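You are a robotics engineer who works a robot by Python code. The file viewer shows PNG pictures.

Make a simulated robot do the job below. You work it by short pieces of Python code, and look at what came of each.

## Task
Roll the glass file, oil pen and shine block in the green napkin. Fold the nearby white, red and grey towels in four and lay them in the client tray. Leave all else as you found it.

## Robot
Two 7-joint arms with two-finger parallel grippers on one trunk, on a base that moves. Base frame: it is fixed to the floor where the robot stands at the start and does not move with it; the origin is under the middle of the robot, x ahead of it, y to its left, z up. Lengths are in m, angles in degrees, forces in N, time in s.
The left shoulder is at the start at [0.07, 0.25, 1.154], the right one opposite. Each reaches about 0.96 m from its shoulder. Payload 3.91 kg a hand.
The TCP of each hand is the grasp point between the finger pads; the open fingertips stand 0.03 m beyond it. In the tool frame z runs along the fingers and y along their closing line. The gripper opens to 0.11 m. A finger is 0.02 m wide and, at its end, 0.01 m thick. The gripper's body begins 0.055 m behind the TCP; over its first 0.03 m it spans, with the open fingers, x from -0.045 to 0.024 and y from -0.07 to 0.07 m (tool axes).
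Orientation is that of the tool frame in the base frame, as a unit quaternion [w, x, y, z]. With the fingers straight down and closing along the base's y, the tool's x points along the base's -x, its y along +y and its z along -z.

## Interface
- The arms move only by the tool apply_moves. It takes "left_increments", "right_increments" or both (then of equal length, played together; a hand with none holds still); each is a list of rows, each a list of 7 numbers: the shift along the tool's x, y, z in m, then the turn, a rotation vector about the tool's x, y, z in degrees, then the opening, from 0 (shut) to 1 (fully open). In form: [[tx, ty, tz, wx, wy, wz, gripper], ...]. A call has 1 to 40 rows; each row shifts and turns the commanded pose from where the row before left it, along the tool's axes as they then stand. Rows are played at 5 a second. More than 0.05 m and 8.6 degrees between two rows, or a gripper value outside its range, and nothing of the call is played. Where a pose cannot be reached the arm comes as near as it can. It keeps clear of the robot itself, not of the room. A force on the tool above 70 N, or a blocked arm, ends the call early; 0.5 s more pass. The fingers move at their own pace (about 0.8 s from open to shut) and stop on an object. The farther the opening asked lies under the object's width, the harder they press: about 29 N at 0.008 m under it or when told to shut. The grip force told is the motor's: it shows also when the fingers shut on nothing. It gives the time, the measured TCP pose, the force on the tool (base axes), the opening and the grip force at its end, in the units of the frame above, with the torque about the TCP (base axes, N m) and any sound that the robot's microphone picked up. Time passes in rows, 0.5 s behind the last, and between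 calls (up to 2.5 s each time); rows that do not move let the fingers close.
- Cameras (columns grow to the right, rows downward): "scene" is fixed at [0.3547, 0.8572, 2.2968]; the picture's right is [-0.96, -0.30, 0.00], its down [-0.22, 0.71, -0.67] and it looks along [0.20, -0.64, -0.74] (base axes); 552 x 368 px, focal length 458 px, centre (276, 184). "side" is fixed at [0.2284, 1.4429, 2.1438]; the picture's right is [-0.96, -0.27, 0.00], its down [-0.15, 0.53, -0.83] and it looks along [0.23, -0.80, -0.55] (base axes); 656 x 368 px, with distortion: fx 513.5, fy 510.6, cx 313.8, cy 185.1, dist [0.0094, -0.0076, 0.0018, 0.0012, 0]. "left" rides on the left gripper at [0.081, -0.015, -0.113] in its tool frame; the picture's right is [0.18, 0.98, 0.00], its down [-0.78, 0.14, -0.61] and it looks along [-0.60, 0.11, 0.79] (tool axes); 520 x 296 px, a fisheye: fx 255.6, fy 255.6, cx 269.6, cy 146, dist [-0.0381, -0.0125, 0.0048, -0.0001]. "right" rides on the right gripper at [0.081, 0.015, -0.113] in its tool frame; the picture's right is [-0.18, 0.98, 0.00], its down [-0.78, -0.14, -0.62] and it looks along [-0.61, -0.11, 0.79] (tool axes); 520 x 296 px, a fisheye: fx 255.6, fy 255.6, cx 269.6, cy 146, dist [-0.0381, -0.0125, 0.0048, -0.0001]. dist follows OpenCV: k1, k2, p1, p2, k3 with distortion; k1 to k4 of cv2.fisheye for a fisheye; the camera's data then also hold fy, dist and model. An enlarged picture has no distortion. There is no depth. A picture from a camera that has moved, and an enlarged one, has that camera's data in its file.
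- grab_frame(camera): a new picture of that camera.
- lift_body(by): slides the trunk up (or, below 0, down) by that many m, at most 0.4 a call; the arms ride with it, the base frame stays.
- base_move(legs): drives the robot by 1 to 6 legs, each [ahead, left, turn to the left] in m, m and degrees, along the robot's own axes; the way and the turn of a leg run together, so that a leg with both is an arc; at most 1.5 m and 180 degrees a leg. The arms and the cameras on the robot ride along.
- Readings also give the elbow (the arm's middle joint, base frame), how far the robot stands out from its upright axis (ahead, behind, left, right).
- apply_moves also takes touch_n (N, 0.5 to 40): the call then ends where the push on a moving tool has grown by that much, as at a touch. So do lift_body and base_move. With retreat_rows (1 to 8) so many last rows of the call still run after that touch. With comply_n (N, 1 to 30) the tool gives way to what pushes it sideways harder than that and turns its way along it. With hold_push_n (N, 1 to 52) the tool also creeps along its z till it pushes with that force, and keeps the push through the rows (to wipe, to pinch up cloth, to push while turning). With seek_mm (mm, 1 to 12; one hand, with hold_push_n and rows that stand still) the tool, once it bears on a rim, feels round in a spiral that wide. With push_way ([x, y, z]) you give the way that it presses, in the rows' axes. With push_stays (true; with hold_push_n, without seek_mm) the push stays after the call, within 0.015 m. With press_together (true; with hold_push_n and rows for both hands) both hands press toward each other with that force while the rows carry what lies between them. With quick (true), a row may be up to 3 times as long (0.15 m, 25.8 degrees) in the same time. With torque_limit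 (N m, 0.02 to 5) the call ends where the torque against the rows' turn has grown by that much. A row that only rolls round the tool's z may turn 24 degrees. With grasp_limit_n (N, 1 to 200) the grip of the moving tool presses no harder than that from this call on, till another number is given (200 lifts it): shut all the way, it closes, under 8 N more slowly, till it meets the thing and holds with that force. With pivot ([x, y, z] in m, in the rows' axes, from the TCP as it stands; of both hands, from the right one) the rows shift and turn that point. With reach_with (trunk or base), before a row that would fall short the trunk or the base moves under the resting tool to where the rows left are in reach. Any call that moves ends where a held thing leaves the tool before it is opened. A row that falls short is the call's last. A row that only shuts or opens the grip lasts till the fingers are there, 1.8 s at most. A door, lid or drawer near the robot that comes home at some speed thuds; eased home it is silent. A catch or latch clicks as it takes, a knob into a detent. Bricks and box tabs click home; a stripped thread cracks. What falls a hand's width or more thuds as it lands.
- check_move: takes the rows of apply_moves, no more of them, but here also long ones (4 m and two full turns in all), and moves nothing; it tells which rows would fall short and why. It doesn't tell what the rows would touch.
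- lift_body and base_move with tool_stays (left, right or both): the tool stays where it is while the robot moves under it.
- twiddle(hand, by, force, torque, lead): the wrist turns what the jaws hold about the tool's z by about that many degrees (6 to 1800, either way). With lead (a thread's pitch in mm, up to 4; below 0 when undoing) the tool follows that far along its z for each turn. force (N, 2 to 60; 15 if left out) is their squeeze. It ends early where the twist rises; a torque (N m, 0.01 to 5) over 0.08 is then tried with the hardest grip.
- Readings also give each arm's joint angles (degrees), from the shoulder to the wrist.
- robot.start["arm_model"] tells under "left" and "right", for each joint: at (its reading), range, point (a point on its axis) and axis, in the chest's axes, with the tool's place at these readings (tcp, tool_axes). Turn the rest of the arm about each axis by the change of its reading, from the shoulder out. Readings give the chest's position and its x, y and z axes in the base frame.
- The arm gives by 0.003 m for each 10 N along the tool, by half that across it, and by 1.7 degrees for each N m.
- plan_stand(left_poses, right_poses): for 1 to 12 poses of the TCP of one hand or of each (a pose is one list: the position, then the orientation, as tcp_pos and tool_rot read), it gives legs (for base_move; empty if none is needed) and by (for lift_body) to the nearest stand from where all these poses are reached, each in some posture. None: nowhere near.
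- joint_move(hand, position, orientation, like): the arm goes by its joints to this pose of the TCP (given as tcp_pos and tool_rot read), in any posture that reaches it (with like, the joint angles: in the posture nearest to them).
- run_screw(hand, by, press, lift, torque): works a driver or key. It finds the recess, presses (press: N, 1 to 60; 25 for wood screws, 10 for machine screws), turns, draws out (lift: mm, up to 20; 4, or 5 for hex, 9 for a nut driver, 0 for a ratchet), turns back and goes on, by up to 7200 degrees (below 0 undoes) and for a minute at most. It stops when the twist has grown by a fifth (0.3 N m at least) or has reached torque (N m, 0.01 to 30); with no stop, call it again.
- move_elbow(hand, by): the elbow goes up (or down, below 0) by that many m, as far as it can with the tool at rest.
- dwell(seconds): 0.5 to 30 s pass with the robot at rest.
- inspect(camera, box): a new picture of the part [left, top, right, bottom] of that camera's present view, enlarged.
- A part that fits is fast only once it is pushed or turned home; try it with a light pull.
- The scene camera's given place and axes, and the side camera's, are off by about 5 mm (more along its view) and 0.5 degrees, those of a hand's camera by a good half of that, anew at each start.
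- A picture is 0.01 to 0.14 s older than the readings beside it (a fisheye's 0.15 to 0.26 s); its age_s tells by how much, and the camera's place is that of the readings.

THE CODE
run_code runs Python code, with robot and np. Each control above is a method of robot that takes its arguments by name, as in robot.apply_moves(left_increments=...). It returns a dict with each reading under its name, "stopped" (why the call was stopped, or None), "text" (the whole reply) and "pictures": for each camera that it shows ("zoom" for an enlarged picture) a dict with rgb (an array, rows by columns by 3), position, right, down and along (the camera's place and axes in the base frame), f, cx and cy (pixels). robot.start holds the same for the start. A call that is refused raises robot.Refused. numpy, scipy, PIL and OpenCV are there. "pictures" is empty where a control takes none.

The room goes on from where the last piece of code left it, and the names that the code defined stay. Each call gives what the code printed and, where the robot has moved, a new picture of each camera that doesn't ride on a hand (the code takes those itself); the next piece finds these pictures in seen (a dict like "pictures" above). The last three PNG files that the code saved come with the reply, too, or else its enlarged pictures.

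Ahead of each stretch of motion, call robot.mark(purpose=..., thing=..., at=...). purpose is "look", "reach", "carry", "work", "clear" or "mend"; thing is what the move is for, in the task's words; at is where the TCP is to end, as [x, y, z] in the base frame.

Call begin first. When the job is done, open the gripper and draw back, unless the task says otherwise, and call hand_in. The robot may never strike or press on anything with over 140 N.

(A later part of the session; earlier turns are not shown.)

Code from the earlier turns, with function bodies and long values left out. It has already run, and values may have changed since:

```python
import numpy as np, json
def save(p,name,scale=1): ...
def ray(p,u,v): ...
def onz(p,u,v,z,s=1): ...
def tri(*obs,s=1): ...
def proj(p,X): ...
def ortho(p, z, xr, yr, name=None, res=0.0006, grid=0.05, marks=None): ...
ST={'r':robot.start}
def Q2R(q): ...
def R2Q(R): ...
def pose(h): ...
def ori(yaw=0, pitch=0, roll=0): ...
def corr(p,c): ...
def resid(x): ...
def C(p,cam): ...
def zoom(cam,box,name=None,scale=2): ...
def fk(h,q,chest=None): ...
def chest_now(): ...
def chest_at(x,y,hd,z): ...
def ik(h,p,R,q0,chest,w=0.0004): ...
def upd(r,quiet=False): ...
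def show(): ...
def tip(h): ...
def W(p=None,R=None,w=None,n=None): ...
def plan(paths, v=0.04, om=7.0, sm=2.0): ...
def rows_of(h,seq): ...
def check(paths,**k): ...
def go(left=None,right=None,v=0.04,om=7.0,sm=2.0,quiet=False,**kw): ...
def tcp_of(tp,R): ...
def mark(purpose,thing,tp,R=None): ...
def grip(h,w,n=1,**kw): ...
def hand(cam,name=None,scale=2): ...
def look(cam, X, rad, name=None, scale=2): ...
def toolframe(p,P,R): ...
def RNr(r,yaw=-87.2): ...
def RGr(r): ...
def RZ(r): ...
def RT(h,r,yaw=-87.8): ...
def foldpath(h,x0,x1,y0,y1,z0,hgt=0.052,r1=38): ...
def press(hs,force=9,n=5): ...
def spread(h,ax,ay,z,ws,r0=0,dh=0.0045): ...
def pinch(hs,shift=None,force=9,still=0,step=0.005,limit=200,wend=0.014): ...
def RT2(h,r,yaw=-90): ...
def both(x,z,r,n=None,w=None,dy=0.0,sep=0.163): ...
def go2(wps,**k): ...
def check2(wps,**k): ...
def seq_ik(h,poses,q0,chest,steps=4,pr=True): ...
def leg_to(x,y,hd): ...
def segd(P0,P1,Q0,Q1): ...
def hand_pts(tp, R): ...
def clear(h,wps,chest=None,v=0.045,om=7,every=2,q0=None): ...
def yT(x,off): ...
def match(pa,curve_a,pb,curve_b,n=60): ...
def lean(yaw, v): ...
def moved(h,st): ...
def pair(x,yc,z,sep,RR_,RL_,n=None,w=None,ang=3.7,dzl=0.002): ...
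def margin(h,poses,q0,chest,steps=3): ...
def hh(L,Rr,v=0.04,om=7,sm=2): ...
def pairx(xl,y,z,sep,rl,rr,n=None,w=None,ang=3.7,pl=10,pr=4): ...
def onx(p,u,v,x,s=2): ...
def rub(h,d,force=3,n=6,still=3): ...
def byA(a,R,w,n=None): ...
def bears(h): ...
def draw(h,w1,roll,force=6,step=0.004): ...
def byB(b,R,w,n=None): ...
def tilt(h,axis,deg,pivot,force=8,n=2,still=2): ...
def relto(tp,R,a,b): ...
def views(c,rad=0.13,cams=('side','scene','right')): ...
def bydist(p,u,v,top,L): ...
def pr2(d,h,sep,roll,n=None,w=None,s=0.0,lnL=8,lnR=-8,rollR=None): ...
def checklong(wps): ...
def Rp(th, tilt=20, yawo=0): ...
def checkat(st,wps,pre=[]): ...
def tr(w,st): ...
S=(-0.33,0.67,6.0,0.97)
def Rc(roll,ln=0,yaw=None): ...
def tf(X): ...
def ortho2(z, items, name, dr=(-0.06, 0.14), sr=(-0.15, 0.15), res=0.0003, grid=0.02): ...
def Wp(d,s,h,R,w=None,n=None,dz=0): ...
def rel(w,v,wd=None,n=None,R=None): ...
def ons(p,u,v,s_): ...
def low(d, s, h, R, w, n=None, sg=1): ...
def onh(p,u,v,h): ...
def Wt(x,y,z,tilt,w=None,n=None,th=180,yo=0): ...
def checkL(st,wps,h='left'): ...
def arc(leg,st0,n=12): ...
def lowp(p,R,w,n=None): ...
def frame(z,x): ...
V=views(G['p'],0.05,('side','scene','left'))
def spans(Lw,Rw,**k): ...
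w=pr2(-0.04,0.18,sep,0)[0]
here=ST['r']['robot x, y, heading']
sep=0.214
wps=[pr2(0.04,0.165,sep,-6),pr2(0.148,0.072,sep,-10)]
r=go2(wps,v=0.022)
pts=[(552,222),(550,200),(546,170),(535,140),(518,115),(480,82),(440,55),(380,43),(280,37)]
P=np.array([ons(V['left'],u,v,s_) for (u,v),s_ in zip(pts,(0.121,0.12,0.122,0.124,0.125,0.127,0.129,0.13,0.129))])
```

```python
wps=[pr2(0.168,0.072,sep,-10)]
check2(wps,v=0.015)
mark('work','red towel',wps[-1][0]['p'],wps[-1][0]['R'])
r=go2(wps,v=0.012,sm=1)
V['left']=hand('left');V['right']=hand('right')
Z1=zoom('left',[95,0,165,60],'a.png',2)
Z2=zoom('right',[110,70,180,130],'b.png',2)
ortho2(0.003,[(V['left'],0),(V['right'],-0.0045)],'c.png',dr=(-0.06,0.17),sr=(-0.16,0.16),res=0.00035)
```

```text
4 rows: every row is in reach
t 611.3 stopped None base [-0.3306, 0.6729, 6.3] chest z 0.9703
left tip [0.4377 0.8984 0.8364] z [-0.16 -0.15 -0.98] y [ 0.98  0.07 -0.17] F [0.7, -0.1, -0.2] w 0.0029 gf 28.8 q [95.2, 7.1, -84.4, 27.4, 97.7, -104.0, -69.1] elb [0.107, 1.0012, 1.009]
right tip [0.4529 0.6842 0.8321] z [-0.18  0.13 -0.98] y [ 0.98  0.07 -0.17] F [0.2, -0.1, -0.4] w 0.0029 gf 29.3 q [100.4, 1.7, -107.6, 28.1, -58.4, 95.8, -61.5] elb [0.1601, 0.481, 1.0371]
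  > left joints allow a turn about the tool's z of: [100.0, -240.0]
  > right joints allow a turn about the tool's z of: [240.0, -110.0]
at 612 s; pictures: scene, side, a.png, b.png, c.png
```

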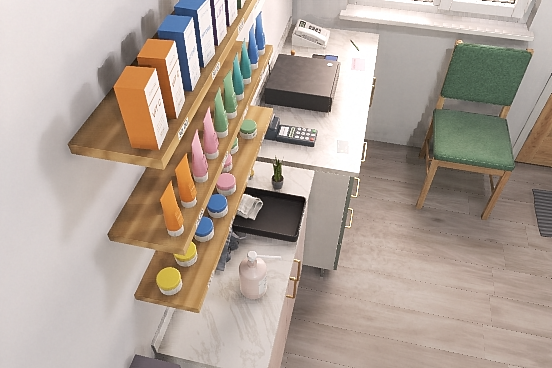

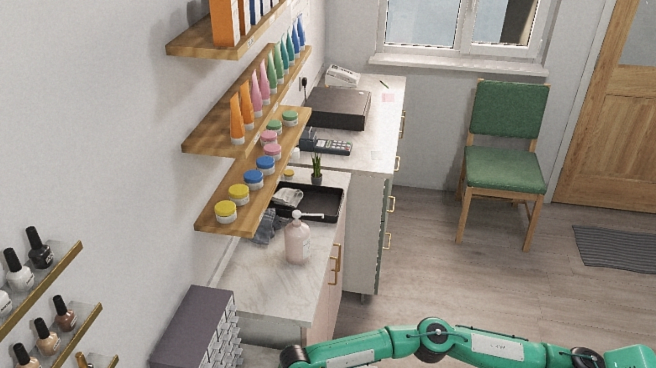

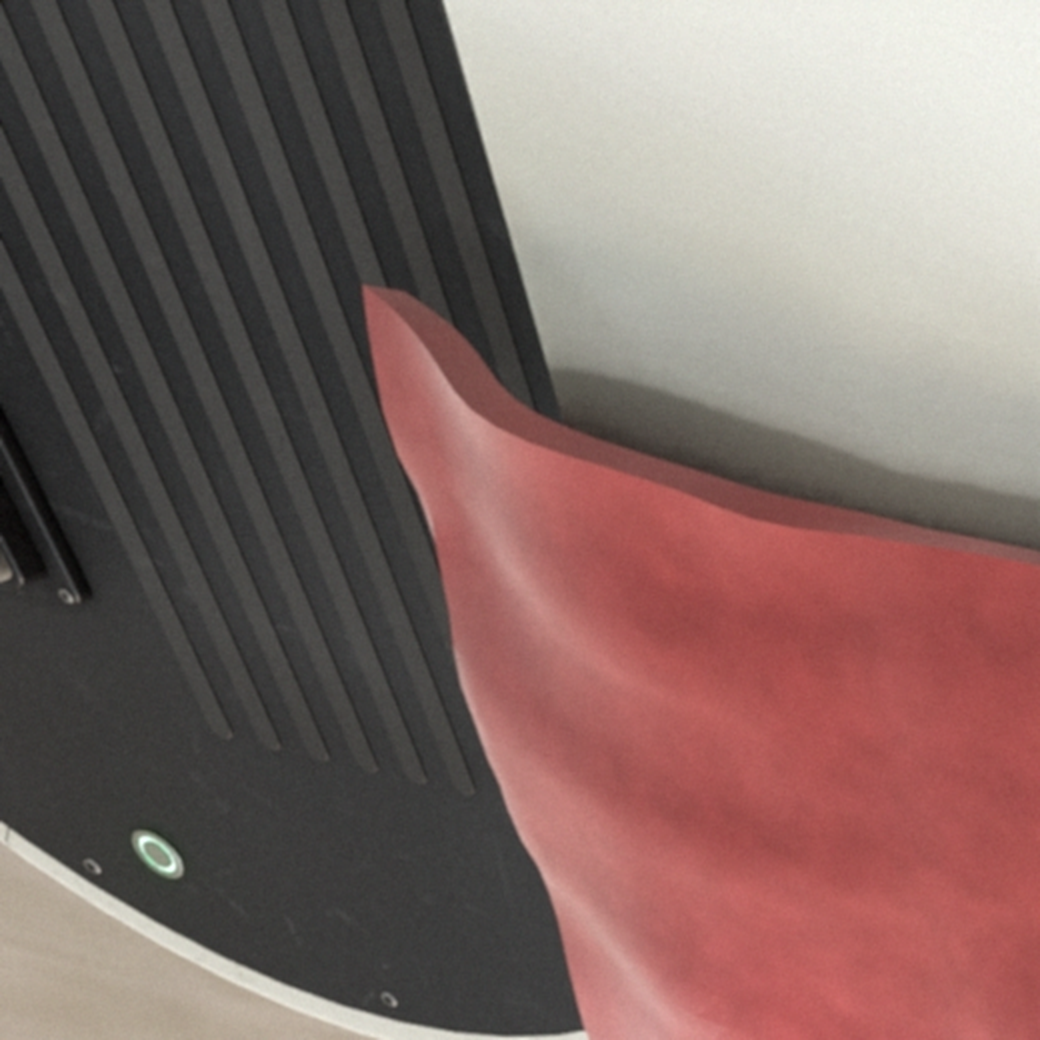

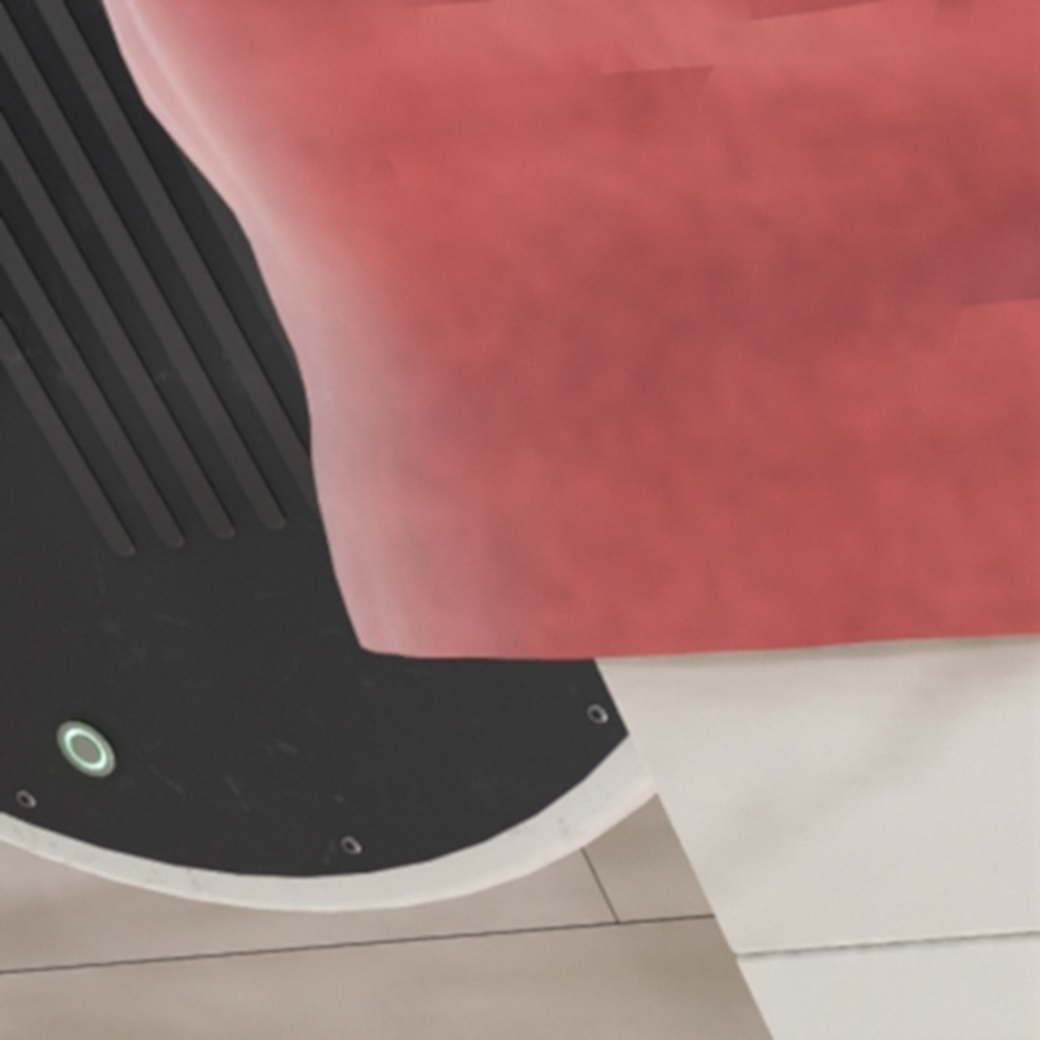

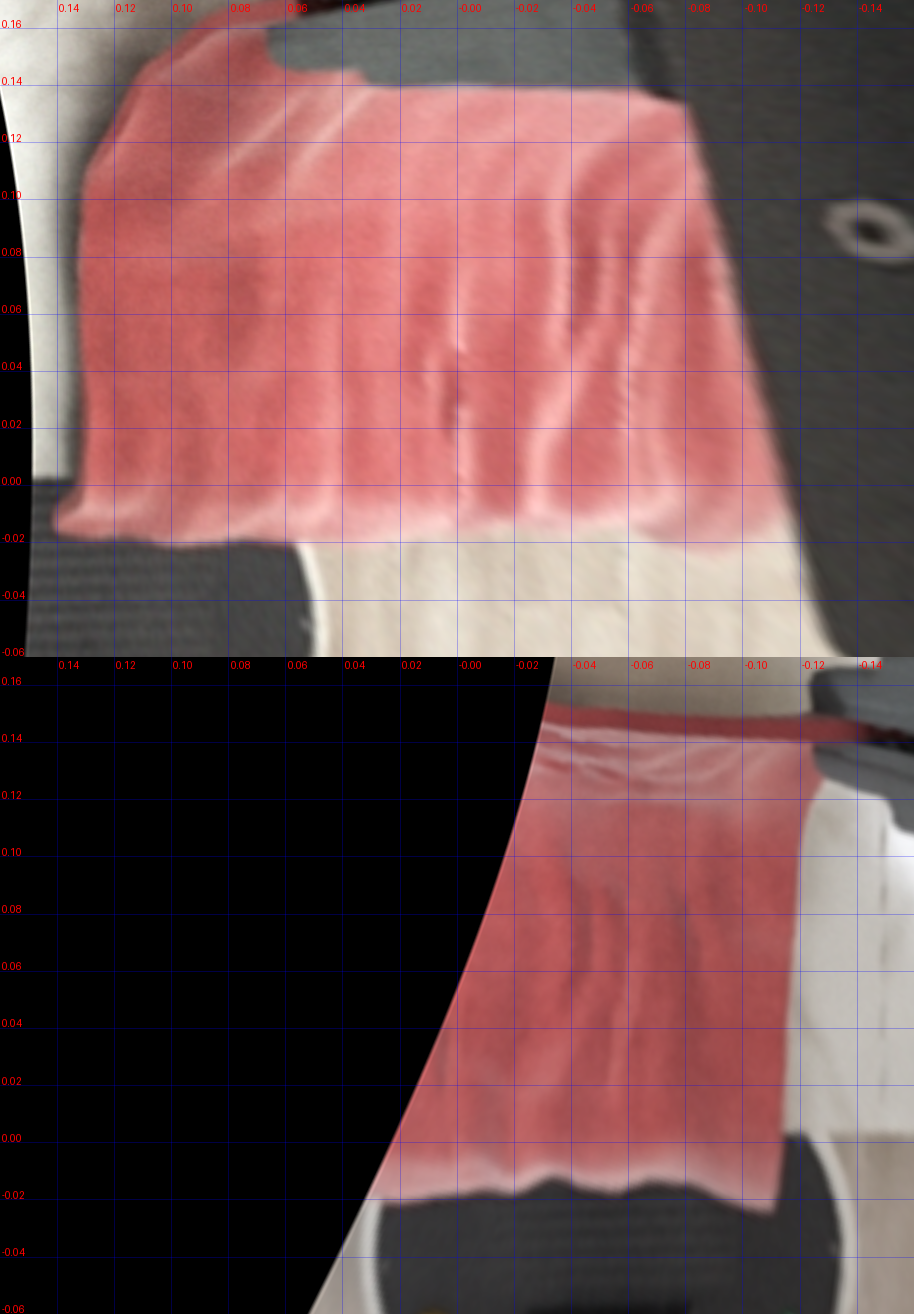

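```python
wps=[pr2(0.10,0.09,sep,12,s=0.005),pr2(0.03,0.07,sep,36,s=0.010),pr2(0.003,0.045,sep,47,s=0.010)]
check2(wps,v=0.022,om=6)
mark('work','red towel',wps[-1][0]['p'],wps[-1][0]['R'])
r=go2(wps,v=0.022,om=6)
Vo=dict(V);Z1o,Z2o=Z1,Z2
V['left']=hand('left','a.png',2);V['right']=hand('right','b.png',2)
ortho2(0.003,[(V['left'],0),(V['right'],-0.0045)],'c.png',dr=(-0.06,0.15),sr=(-0.16,0.16),res=0.00035)
```

```text
12 rows: every row is in reach
t 615.0 stopped None base [-0.3306, 0.6729, 6.3] chest z 0.9708
left tip [0.2715 0.897  0.809 ] z [ 0.73 -0.09 -0.68] y [0.68 0.05 0.73] F [0.7, -0.1, -0.4] w 0.0029 gf 28.9 q [87.6, 50.5, -89.0, 124.8, 44.6, -69.3, -13.2] elb [-0.0491, 1.2521, 0.9599]
right tip [0.2854 0.6838 0.8047] z [ 0.71  0.19 -0.68] y [0.68 0.05 0.73] F [0.2, 0.4, 0.5] w 0.0029 gf 29.1 q [119.8, 23.3, -125.3, 121.0, -131.6, 59.6, 24.5] elb [0.1109, 0.324, 1.1469]
  > left joints allow a turn about the tool's z of: [190.0, -260.0]
  > right joints allow a turn about the tool's z of: [210.0, -220.0]
at 615 s; pictures: scene, side, a.png, b.png, c.png
```

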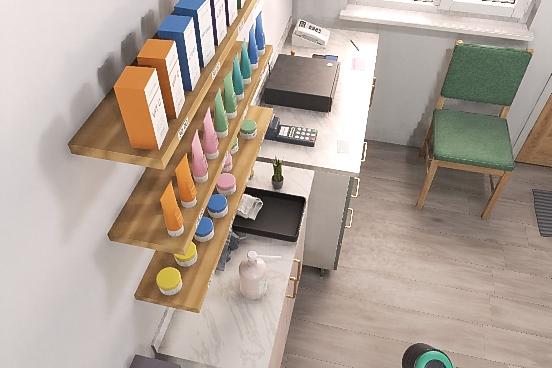

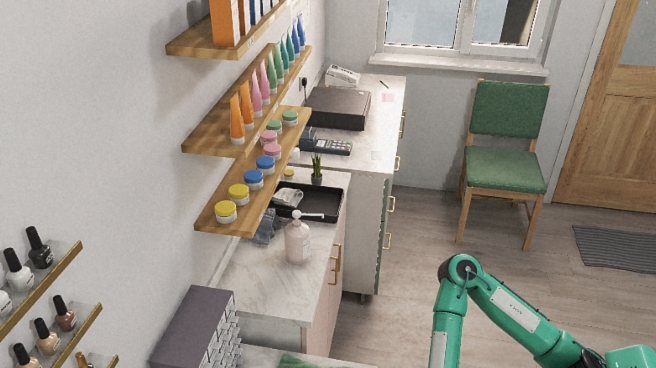

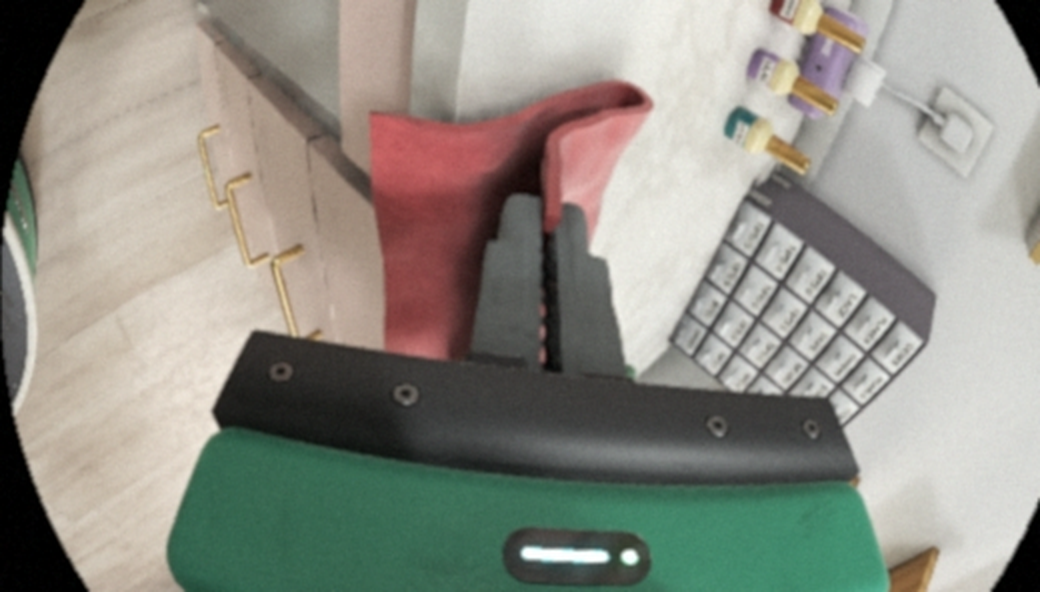

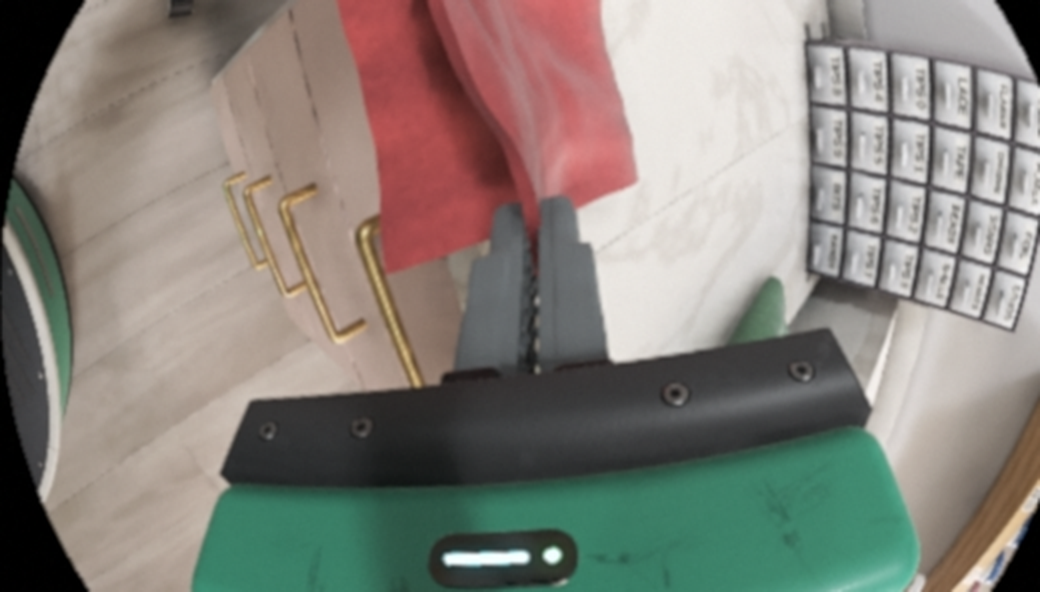

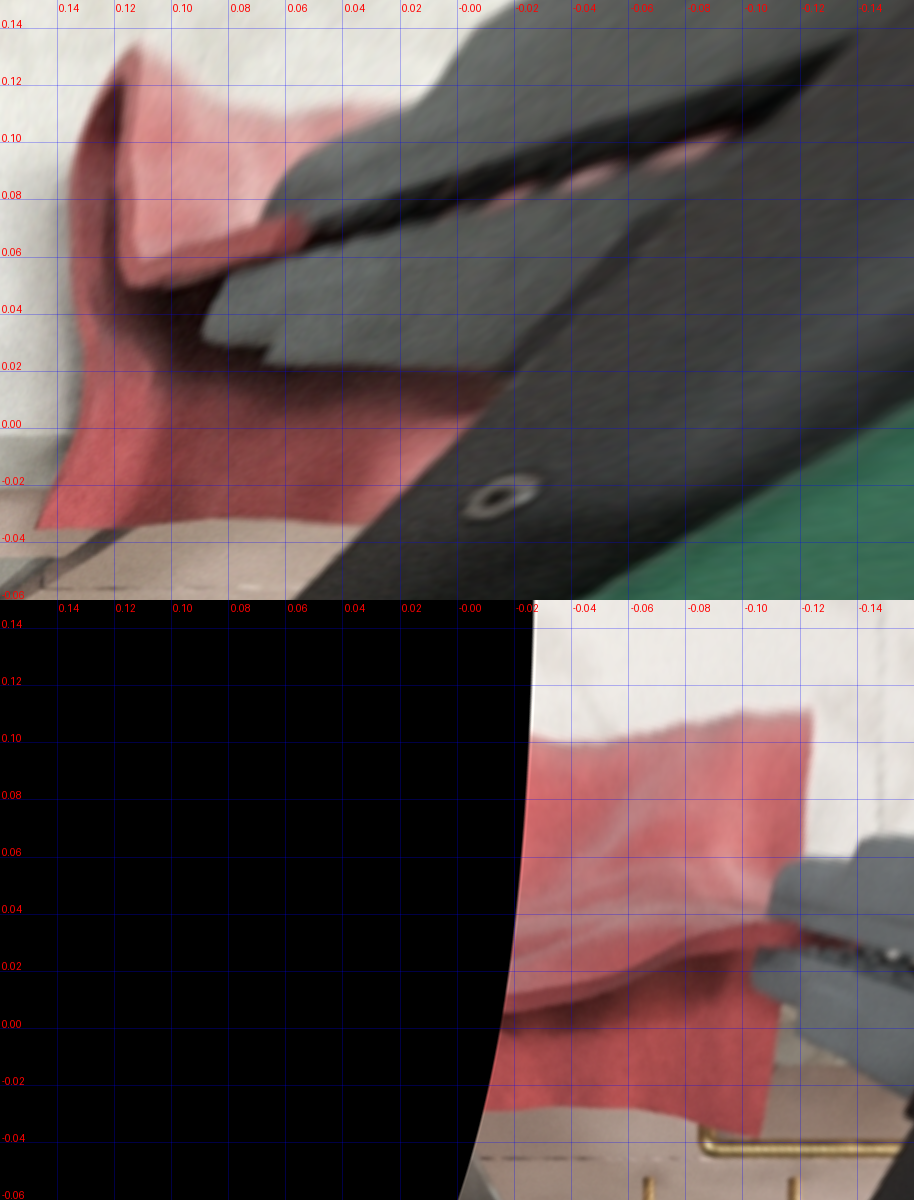

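```python
a_=tri((Z1o,364,286),(V['left'],371,113),s=2);b_=tri((Z2o,362,648),(V['right'],388,273),s=2)
print('left hem corner',tf(a_[0]),a_[1]);print('right hem corner',tf(b_[0])+[0,0,0.0045],b_[1])
Z1=zoom('left',[170,30,340,150],'a.png',2);Z2=zoom('right',[170,40,340,160],'b.png',2)
```

```text
left hem corner [-0.0269  0.1373 -0.0105] [0.0017, 0.0017]
right hem corner [-0.0332 -0.1121 -0.007 ] [0.0016, 0.0016]
at 615 s; pictures: a.png, b.png
```

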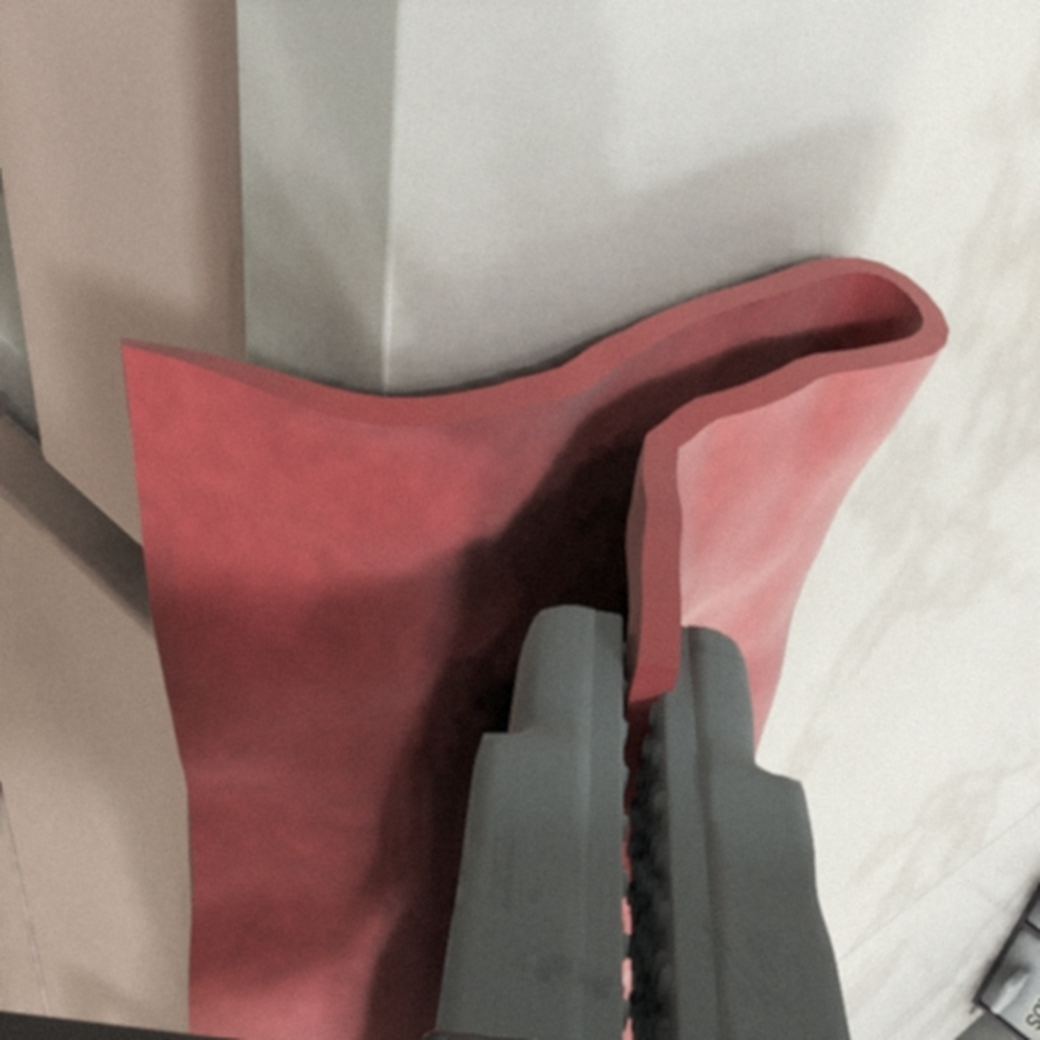

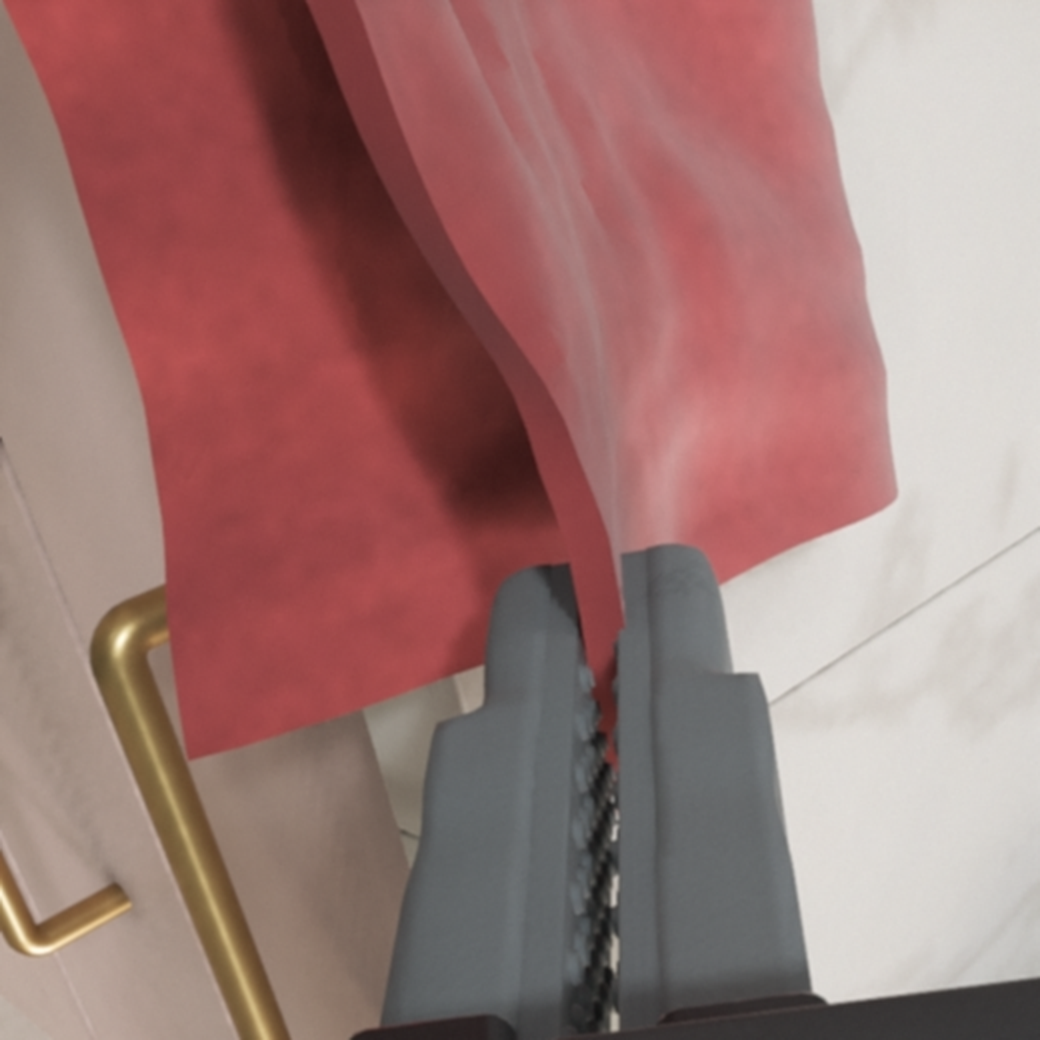

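```python
def pr3(dl,dr_,h,roll,n=None,w=None,s=0.012):
    return (pr2(dl,h,sep,roll,n,w,s)[0],pr2(dr_,h,sep,roll,n,w,s)[1])
wps=[pr3(-0.007,-0.010,0.027,52),pr3(-0.009,-0.013,0.0135,55,2)]
mark('work','red towel',wps[-1][0]['p'],wps[-1][0]['R'])
r=go2(wps,v=0.015,om=6,sm=1,quiet=True)
park=W(*relto((0.34,-0.40,1.05-0.22),ori(-110,-38,6),(0,0,0),here),0.04)
Lw=[pr3(-0.009,-0.013,0.0135,55,1,0.02)[0],pr3(-0.011,-0.015,0.012,55,2,0.022)[0],pr3(-0.05,-0.054,0.010,58,3,0.026)[0],low(-0.066,0.124,-0.012,Rp(0,22),0.04,4),low(-0.062,0.124,-0.016,Rp(0,18),0.04,2)]
Rw=[pr3(-0.009,-0.013,0.0135,55,1,0.02)[1],pr3(-0.011,-0.015,0.012,55,2,0.022)[1],pr3(-0.05,-0.054,0.010,58,3,0.026)[1],pr3(-0.09,-0.10,0.04,45,4,0.04,s=-0.08)[1],W(park['p'],park['R'],0.04)]
print(park['p'],tf(park['p']));check({'left':Lw,'right':Rw});hh(Lw,Rw)
```

```text
[0.0512 0.3125 0.83  ] [-0.257  -0.451   0.0655]
20 rows: right hand would fall short: row 13, 14, 15, 16, 17, 18, 19 (row 13: joint 4 at its end (1 is at the shoulder); short by 0.041 m and 6.0 degrees; another posture of the arm reaches the last pose; with reach_with the robot looks for a place from which the rows are in reach)
hand-hand clearance (np.float64(0.091), 0)
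at 617 s; pictures: scene, side
```

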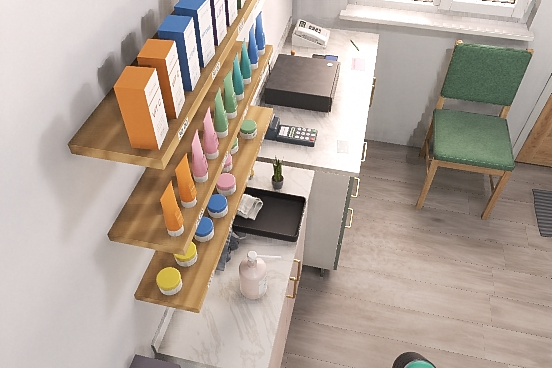

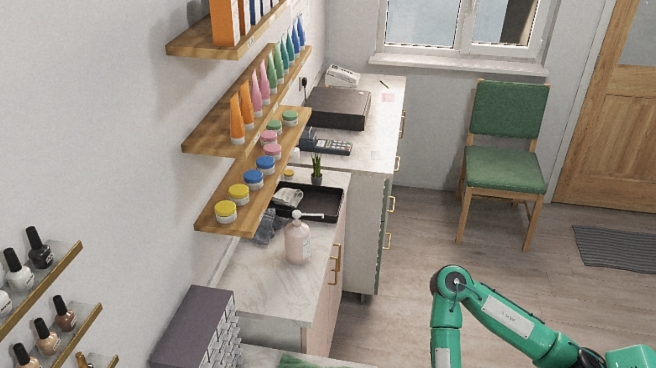

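```python
Rw=Rw[:3]+[Wp(-0.075,-0.24,0.06,ori(-92,-22,26),0.04,4),W(park['p'],park['R'],0.04)]
c_=check({'left':Lw,'right':Rw});clear('right',Rw)
if 'every row' in c_['text']:
    mark('clear','red towel',Lw[-1]['p'],Lw[-1]['R'])
    r=go(left=Lw,right=Rw,sm=1.5)
    V['left']=hand('left','a.png',2);Z1=zoom('left',[170,20,350,170],'b.png',2)
    ortho2(0.008,[(V['left'],0)],'c.png',dr=(-0.06,0.15),sr=(-0.16,0.16),res=0.00035)
```

```text
21 rows: every row is in reach
end q [ 135.  119. -114.  134.  -69.   86.  -44.] joint margin 6.0
   nozzle (np.float64(0.435), 'upper', 8, array([0.1  , 0.27 , 1.126]))
   lotion (np.float64(0.489), 'upper', 4, array([0.134, 0.345, 1.11 ]))
   shelf (np.float64(0.506), 'upper', 4, array([0.134, 0.345, 1.11 ]))
   plant (np.float64(0.805), 'upper', 10, array([0.041, 0.186, 1.131]))
   roll (np.float64(0.148), 'hand', 10, array([0.041, 0.186, 1.131]))
   counter (np.float64(0.321), 'hand', 12, array([-0.026,  0.114,  1.102]))
   chest (np.float64(0.471), 'hand', 0, array([0.132, 0.342, 1.113]))
   rim (np.float64(0.583), 'upper', 8, array([0.1  , 0.27 , 1.126]))
t 621.7 stopped None base [-0.3306, 0.6729, 6.3] chest z 0.9707
left tip [0.2138 0.8988 0.7683] z [ 0.95  0.07 -0.31] y [0.31 0.02 0.95] F [0.8, -0.1, 0.0] w 0.0399 gf 0.0 q [71.7, 49.8, -97.8, 136.9, -6.6, -85.3, 4.8] elb [-0.059, 1.247, 0.8832]
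right tip [0.0503 0.3129 0.8314] z [ 0.24  0.57 -0.79] y [ 0.95 -0.3   0.08] F [0.1, 0.0, 0.2] w 0.0395 gf 0.0 q [131.8, 118.0, -111.2, 134.7, -67.8, 84.4, -44.0] elb [-0.3159, 0.059, 0.851]
  > left joints allow a turn about the tool's z of: [220.0, -260.0]
  > right joints allow a turn about the tool's z of: [220.0, -130.0]
at 622 s; pictures: scene, side, a.png, b.png, c.png
```

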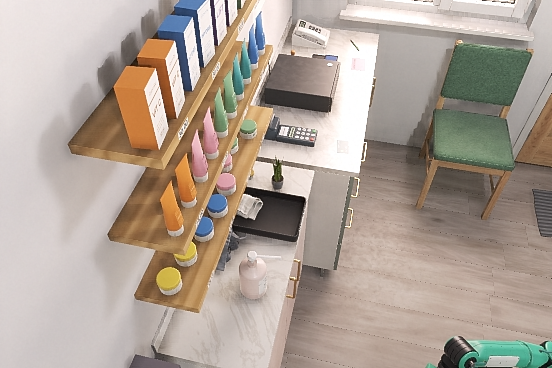

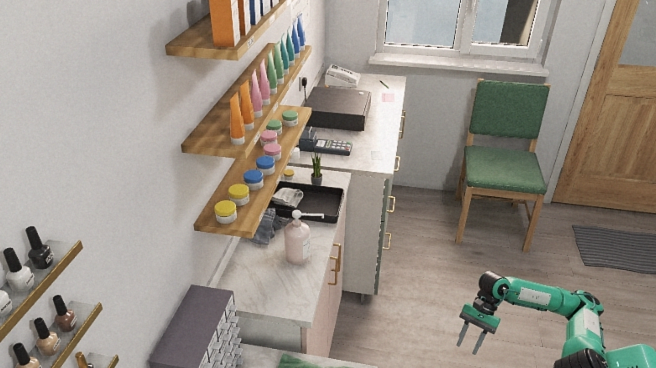

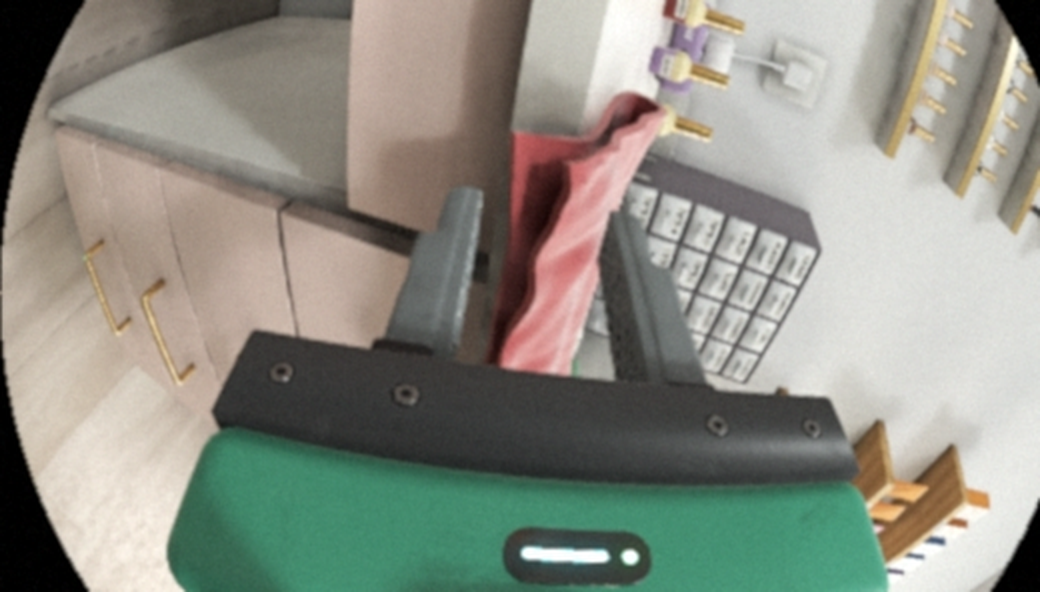

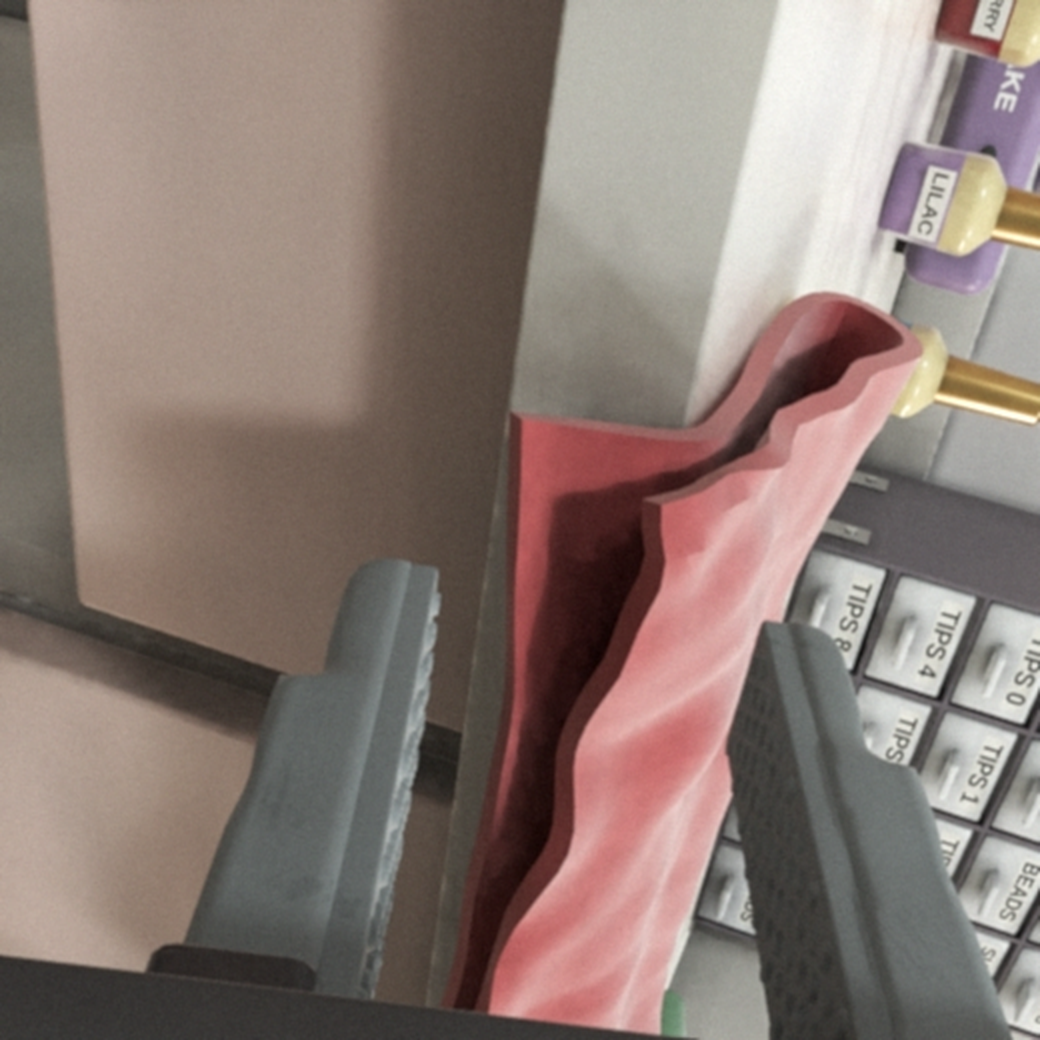

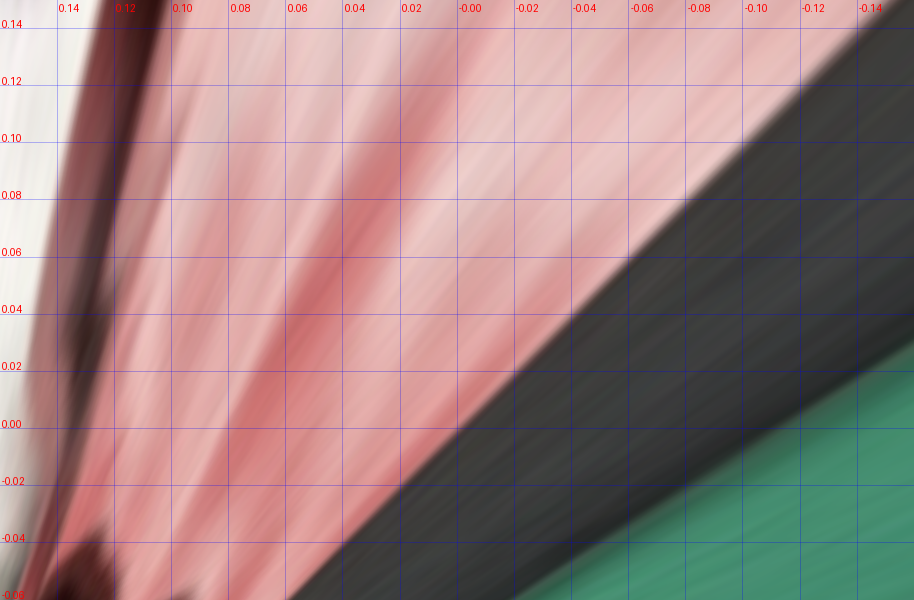

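```python
for s_ in (0.125,0.13,0.135): print('top',ons(Z1,653,502,s_),'bottom',ons(Z1,517,416,s_+0.005))
print(tf(Z1['position']))
ZA=Z1
print(tf(tri((Z1,517,416),(Z1o,370,288),s=2)[0]))
```

```text
top [-0.0099  0.125   0.0003] bottom [-0.005   0.13   -0.0252]
top [-0.0217  0.13    0.0024] bottom [-0.018   0.135  -0.0212]
top [-0.0335  0.135   0.0045] bottom [-0.0309  0.14   -0.0172]
[-0.195   0.2034  0.0335]
[-0.0305  0.1369 -0.016 ]
at 622 s; pictures: none, as the robot has not moved
```

```python
Ra=Rp(0,18)
wps=[low(-0.045,0.122,-0.034,Ra,0.054),low(-0.0055,0.122,-0.032,Ra,0.054,2),low(-0.005,0.122,-0.008,Ra,0.04,2),low(-0.0045,0.122,-0.001,Ra,0.02,2)]
check({'left':wps},v=0.02,sm=1)
mark('reach','red towel',wps[-1]['p'],Ra)
r=go(left=wps,v=0.02,sm=1,quiet=True);print(r['stopped'],r['left_wrist_force'])
V['left']=hand('left');Z1=zoom('left',[190,30,350,170],'a.png',2)
```

```text
9 rows: every row is in reach
None [0.9, -0.1, -0.1]
at 624 s; pictures: scene, side, a.png
```

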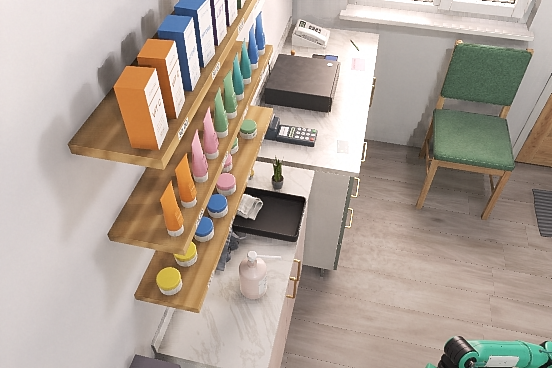

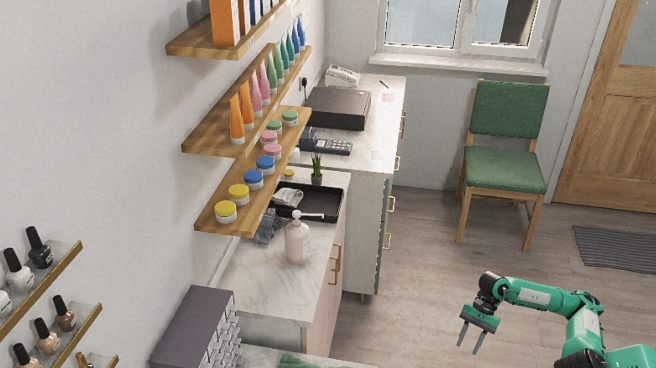

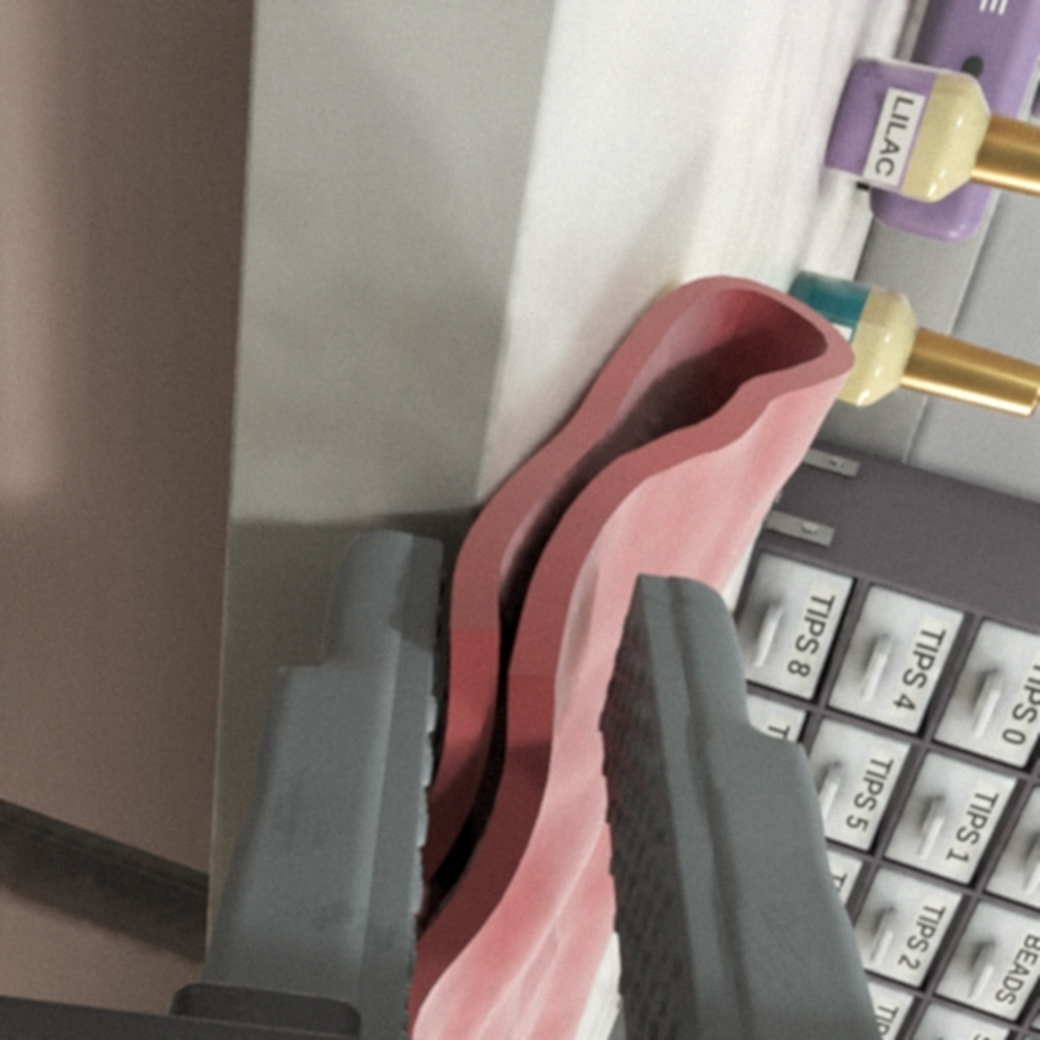

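```python
r=grip('left',0);t0=tf(tip('left'));print(t0)
def page(d0,s0,s1,d1,H,h1=0.024):
    out=[];sc,rr=(s0+s1)/2,(s0-s1)/2
    for a,th,tl in ((18,18,17),(40,42,12),(65,70,6),(90,98,3),(115,125,5),(138,150,10),(158,170,15)):
        f_=a/180;out.append(Wp(d0+(d1-d0)*f_+0.004*np.sin(np.radians(a)),sc+rr*np.cos(np.radians(a)),0.008+(h1-0.012)*f_+(H-0.014)*np.sin(np.radians(a)),Rp(th,tl)))
    out.append(Wp(d1,s1,h1,Rp(180,16)));return out
wps=page(t0[0],t0[1],-0.099,0.003,0.102)
check({'left':wps},v=0.03,om=7);clear('left',wps)
Z1=zoom('left',[190,30,350,170],'a.png',2)
```

```text
t 625.0 stopped None base [-0.3306, 0.6729, 6.3] chest z 0.9702
left tip [0.2674 0.9022 0.7721] z [ 0.95  0.07 -0.32] y [0.32 0.02 0.95] F [0.6, -0.1, -0.2] w 0.0051 gf 28.2 q [74.5, 48.1, -96.0, 129.1, -1.9, -78.9, 3.5] elb [-0.0461, 1.2401, 0.8931]
right tip [0.0504 0.3129 0.8314] z [ 0.24  0.57 -0.79] y [ 0.95 -0.3   0.08] F [0.1, -0.1, 0.1] w 0.0395 gf 0.1 q [131.9, 118.0, -111.1, 134.7, -67.8, 84.5, -44.0] elb [-0.3159, 0.059, 0.851]
  > left joints allow a turn about the tool's z of: [220.0, -260.0]
[-0.0013  0.1225  0.0076]
29 rows: every row is in reach
end q [ 115.   -6. -133.  112.   31.  -84. -130.] joint margin 14.0
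   nozzle (np.float64(0.652), 'hand', 26, array([0.081, 0.928, 1.132]))
   lotion (np.float64(0.632), 'hand', 28, array([0.082, 0.911, 1.128]))
   shelf (np.float64(0.622), 'hand', 24, array([0.081, 0.958, 1.128]))
   plant (np.float64(1.066), 'hand', 28, array([0.082, 0.911, 1.128]))
   roll (np.float64(0.174), 'hand', 28, array([0.082, 0.911, 1.128]))
   counter (np.float64(0.381), 'hand', 28, array([0.082, 0.911, 1.128]))
   chest (np.float64(0.423), 'hand', 18, array([0.079, 1.048, 1.083]))
   rim (np.float64(0.795), 'hand', 28, array([0.082, 0.911, 1.128]))
at 625 s; pictures: scene, side, a.png
```

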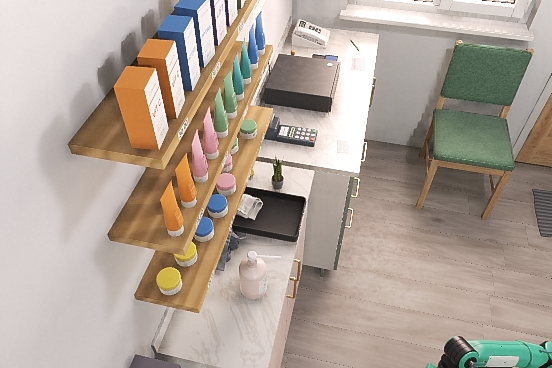

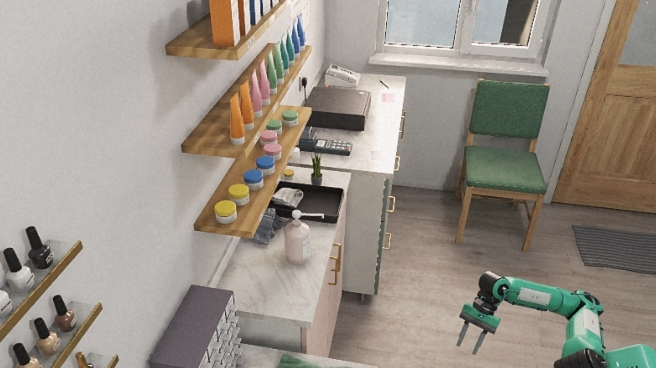

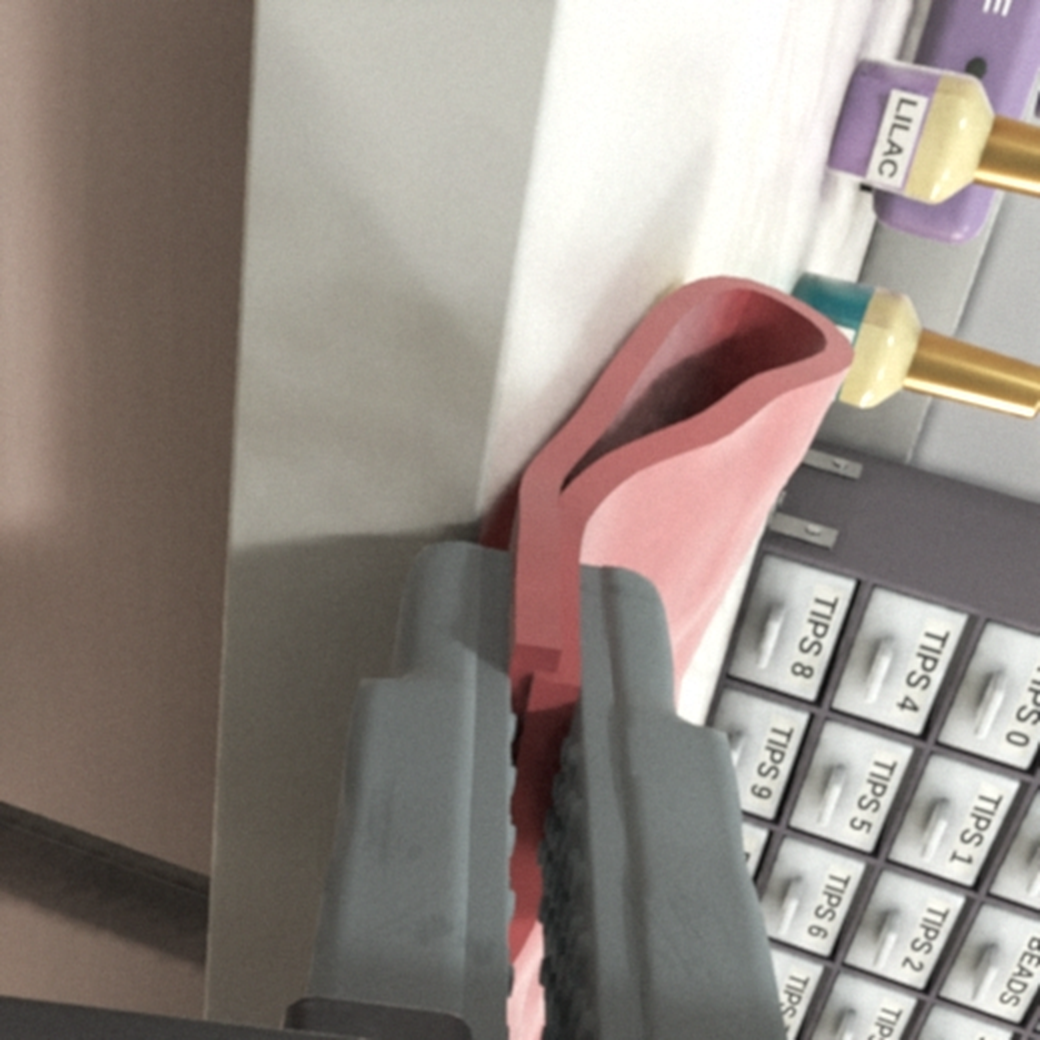

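```python
wps=page(t0[0],t0[1],-0.099,0.003,0.102,h1=0.028)
mark('work','red towel',wps[-1]['p'],wps[-1]['R'])
r=go(left=wps,v=0.03,om=7)
V['left']=hand('left','a.png',2);Z1=zoom('left',[170,0,370,170],'b.png',2)
```

```text
t 632.1 stopped None base [-0.3306, 0.6729, 6.3] chest z 0.9698
left tip [0.2854 0.6818 0.7933] z [ 0.96  0.07 -0.27] y [-0.27 -0.02 -0.96] F [0.5, 0.1, -0.3] w 0.0049 gf 28.8 q [114.2, -4.0, -130.8, 113.4, 29.8, -86.1, -131.9] elb [0.085, 0.925, 1.1211]
right tip [0.0514 0.3131 0.8311] z [ 0.24  0.57 -0.79] y [ 0.95 -0.3   0.08] F [0.2, -0.1, 0.2] w 0.0395 gf 0.2 q [132.0, 117.8, -111.2, 134.8, -67.8, 84.4, -43.7] elb [-0.315, 0.0581, 0.851]
  > left joints allow a turn about the tool's z of: [50.0, -330.0]
at 632 s; pictures: scene, side, a.png, b.png
```

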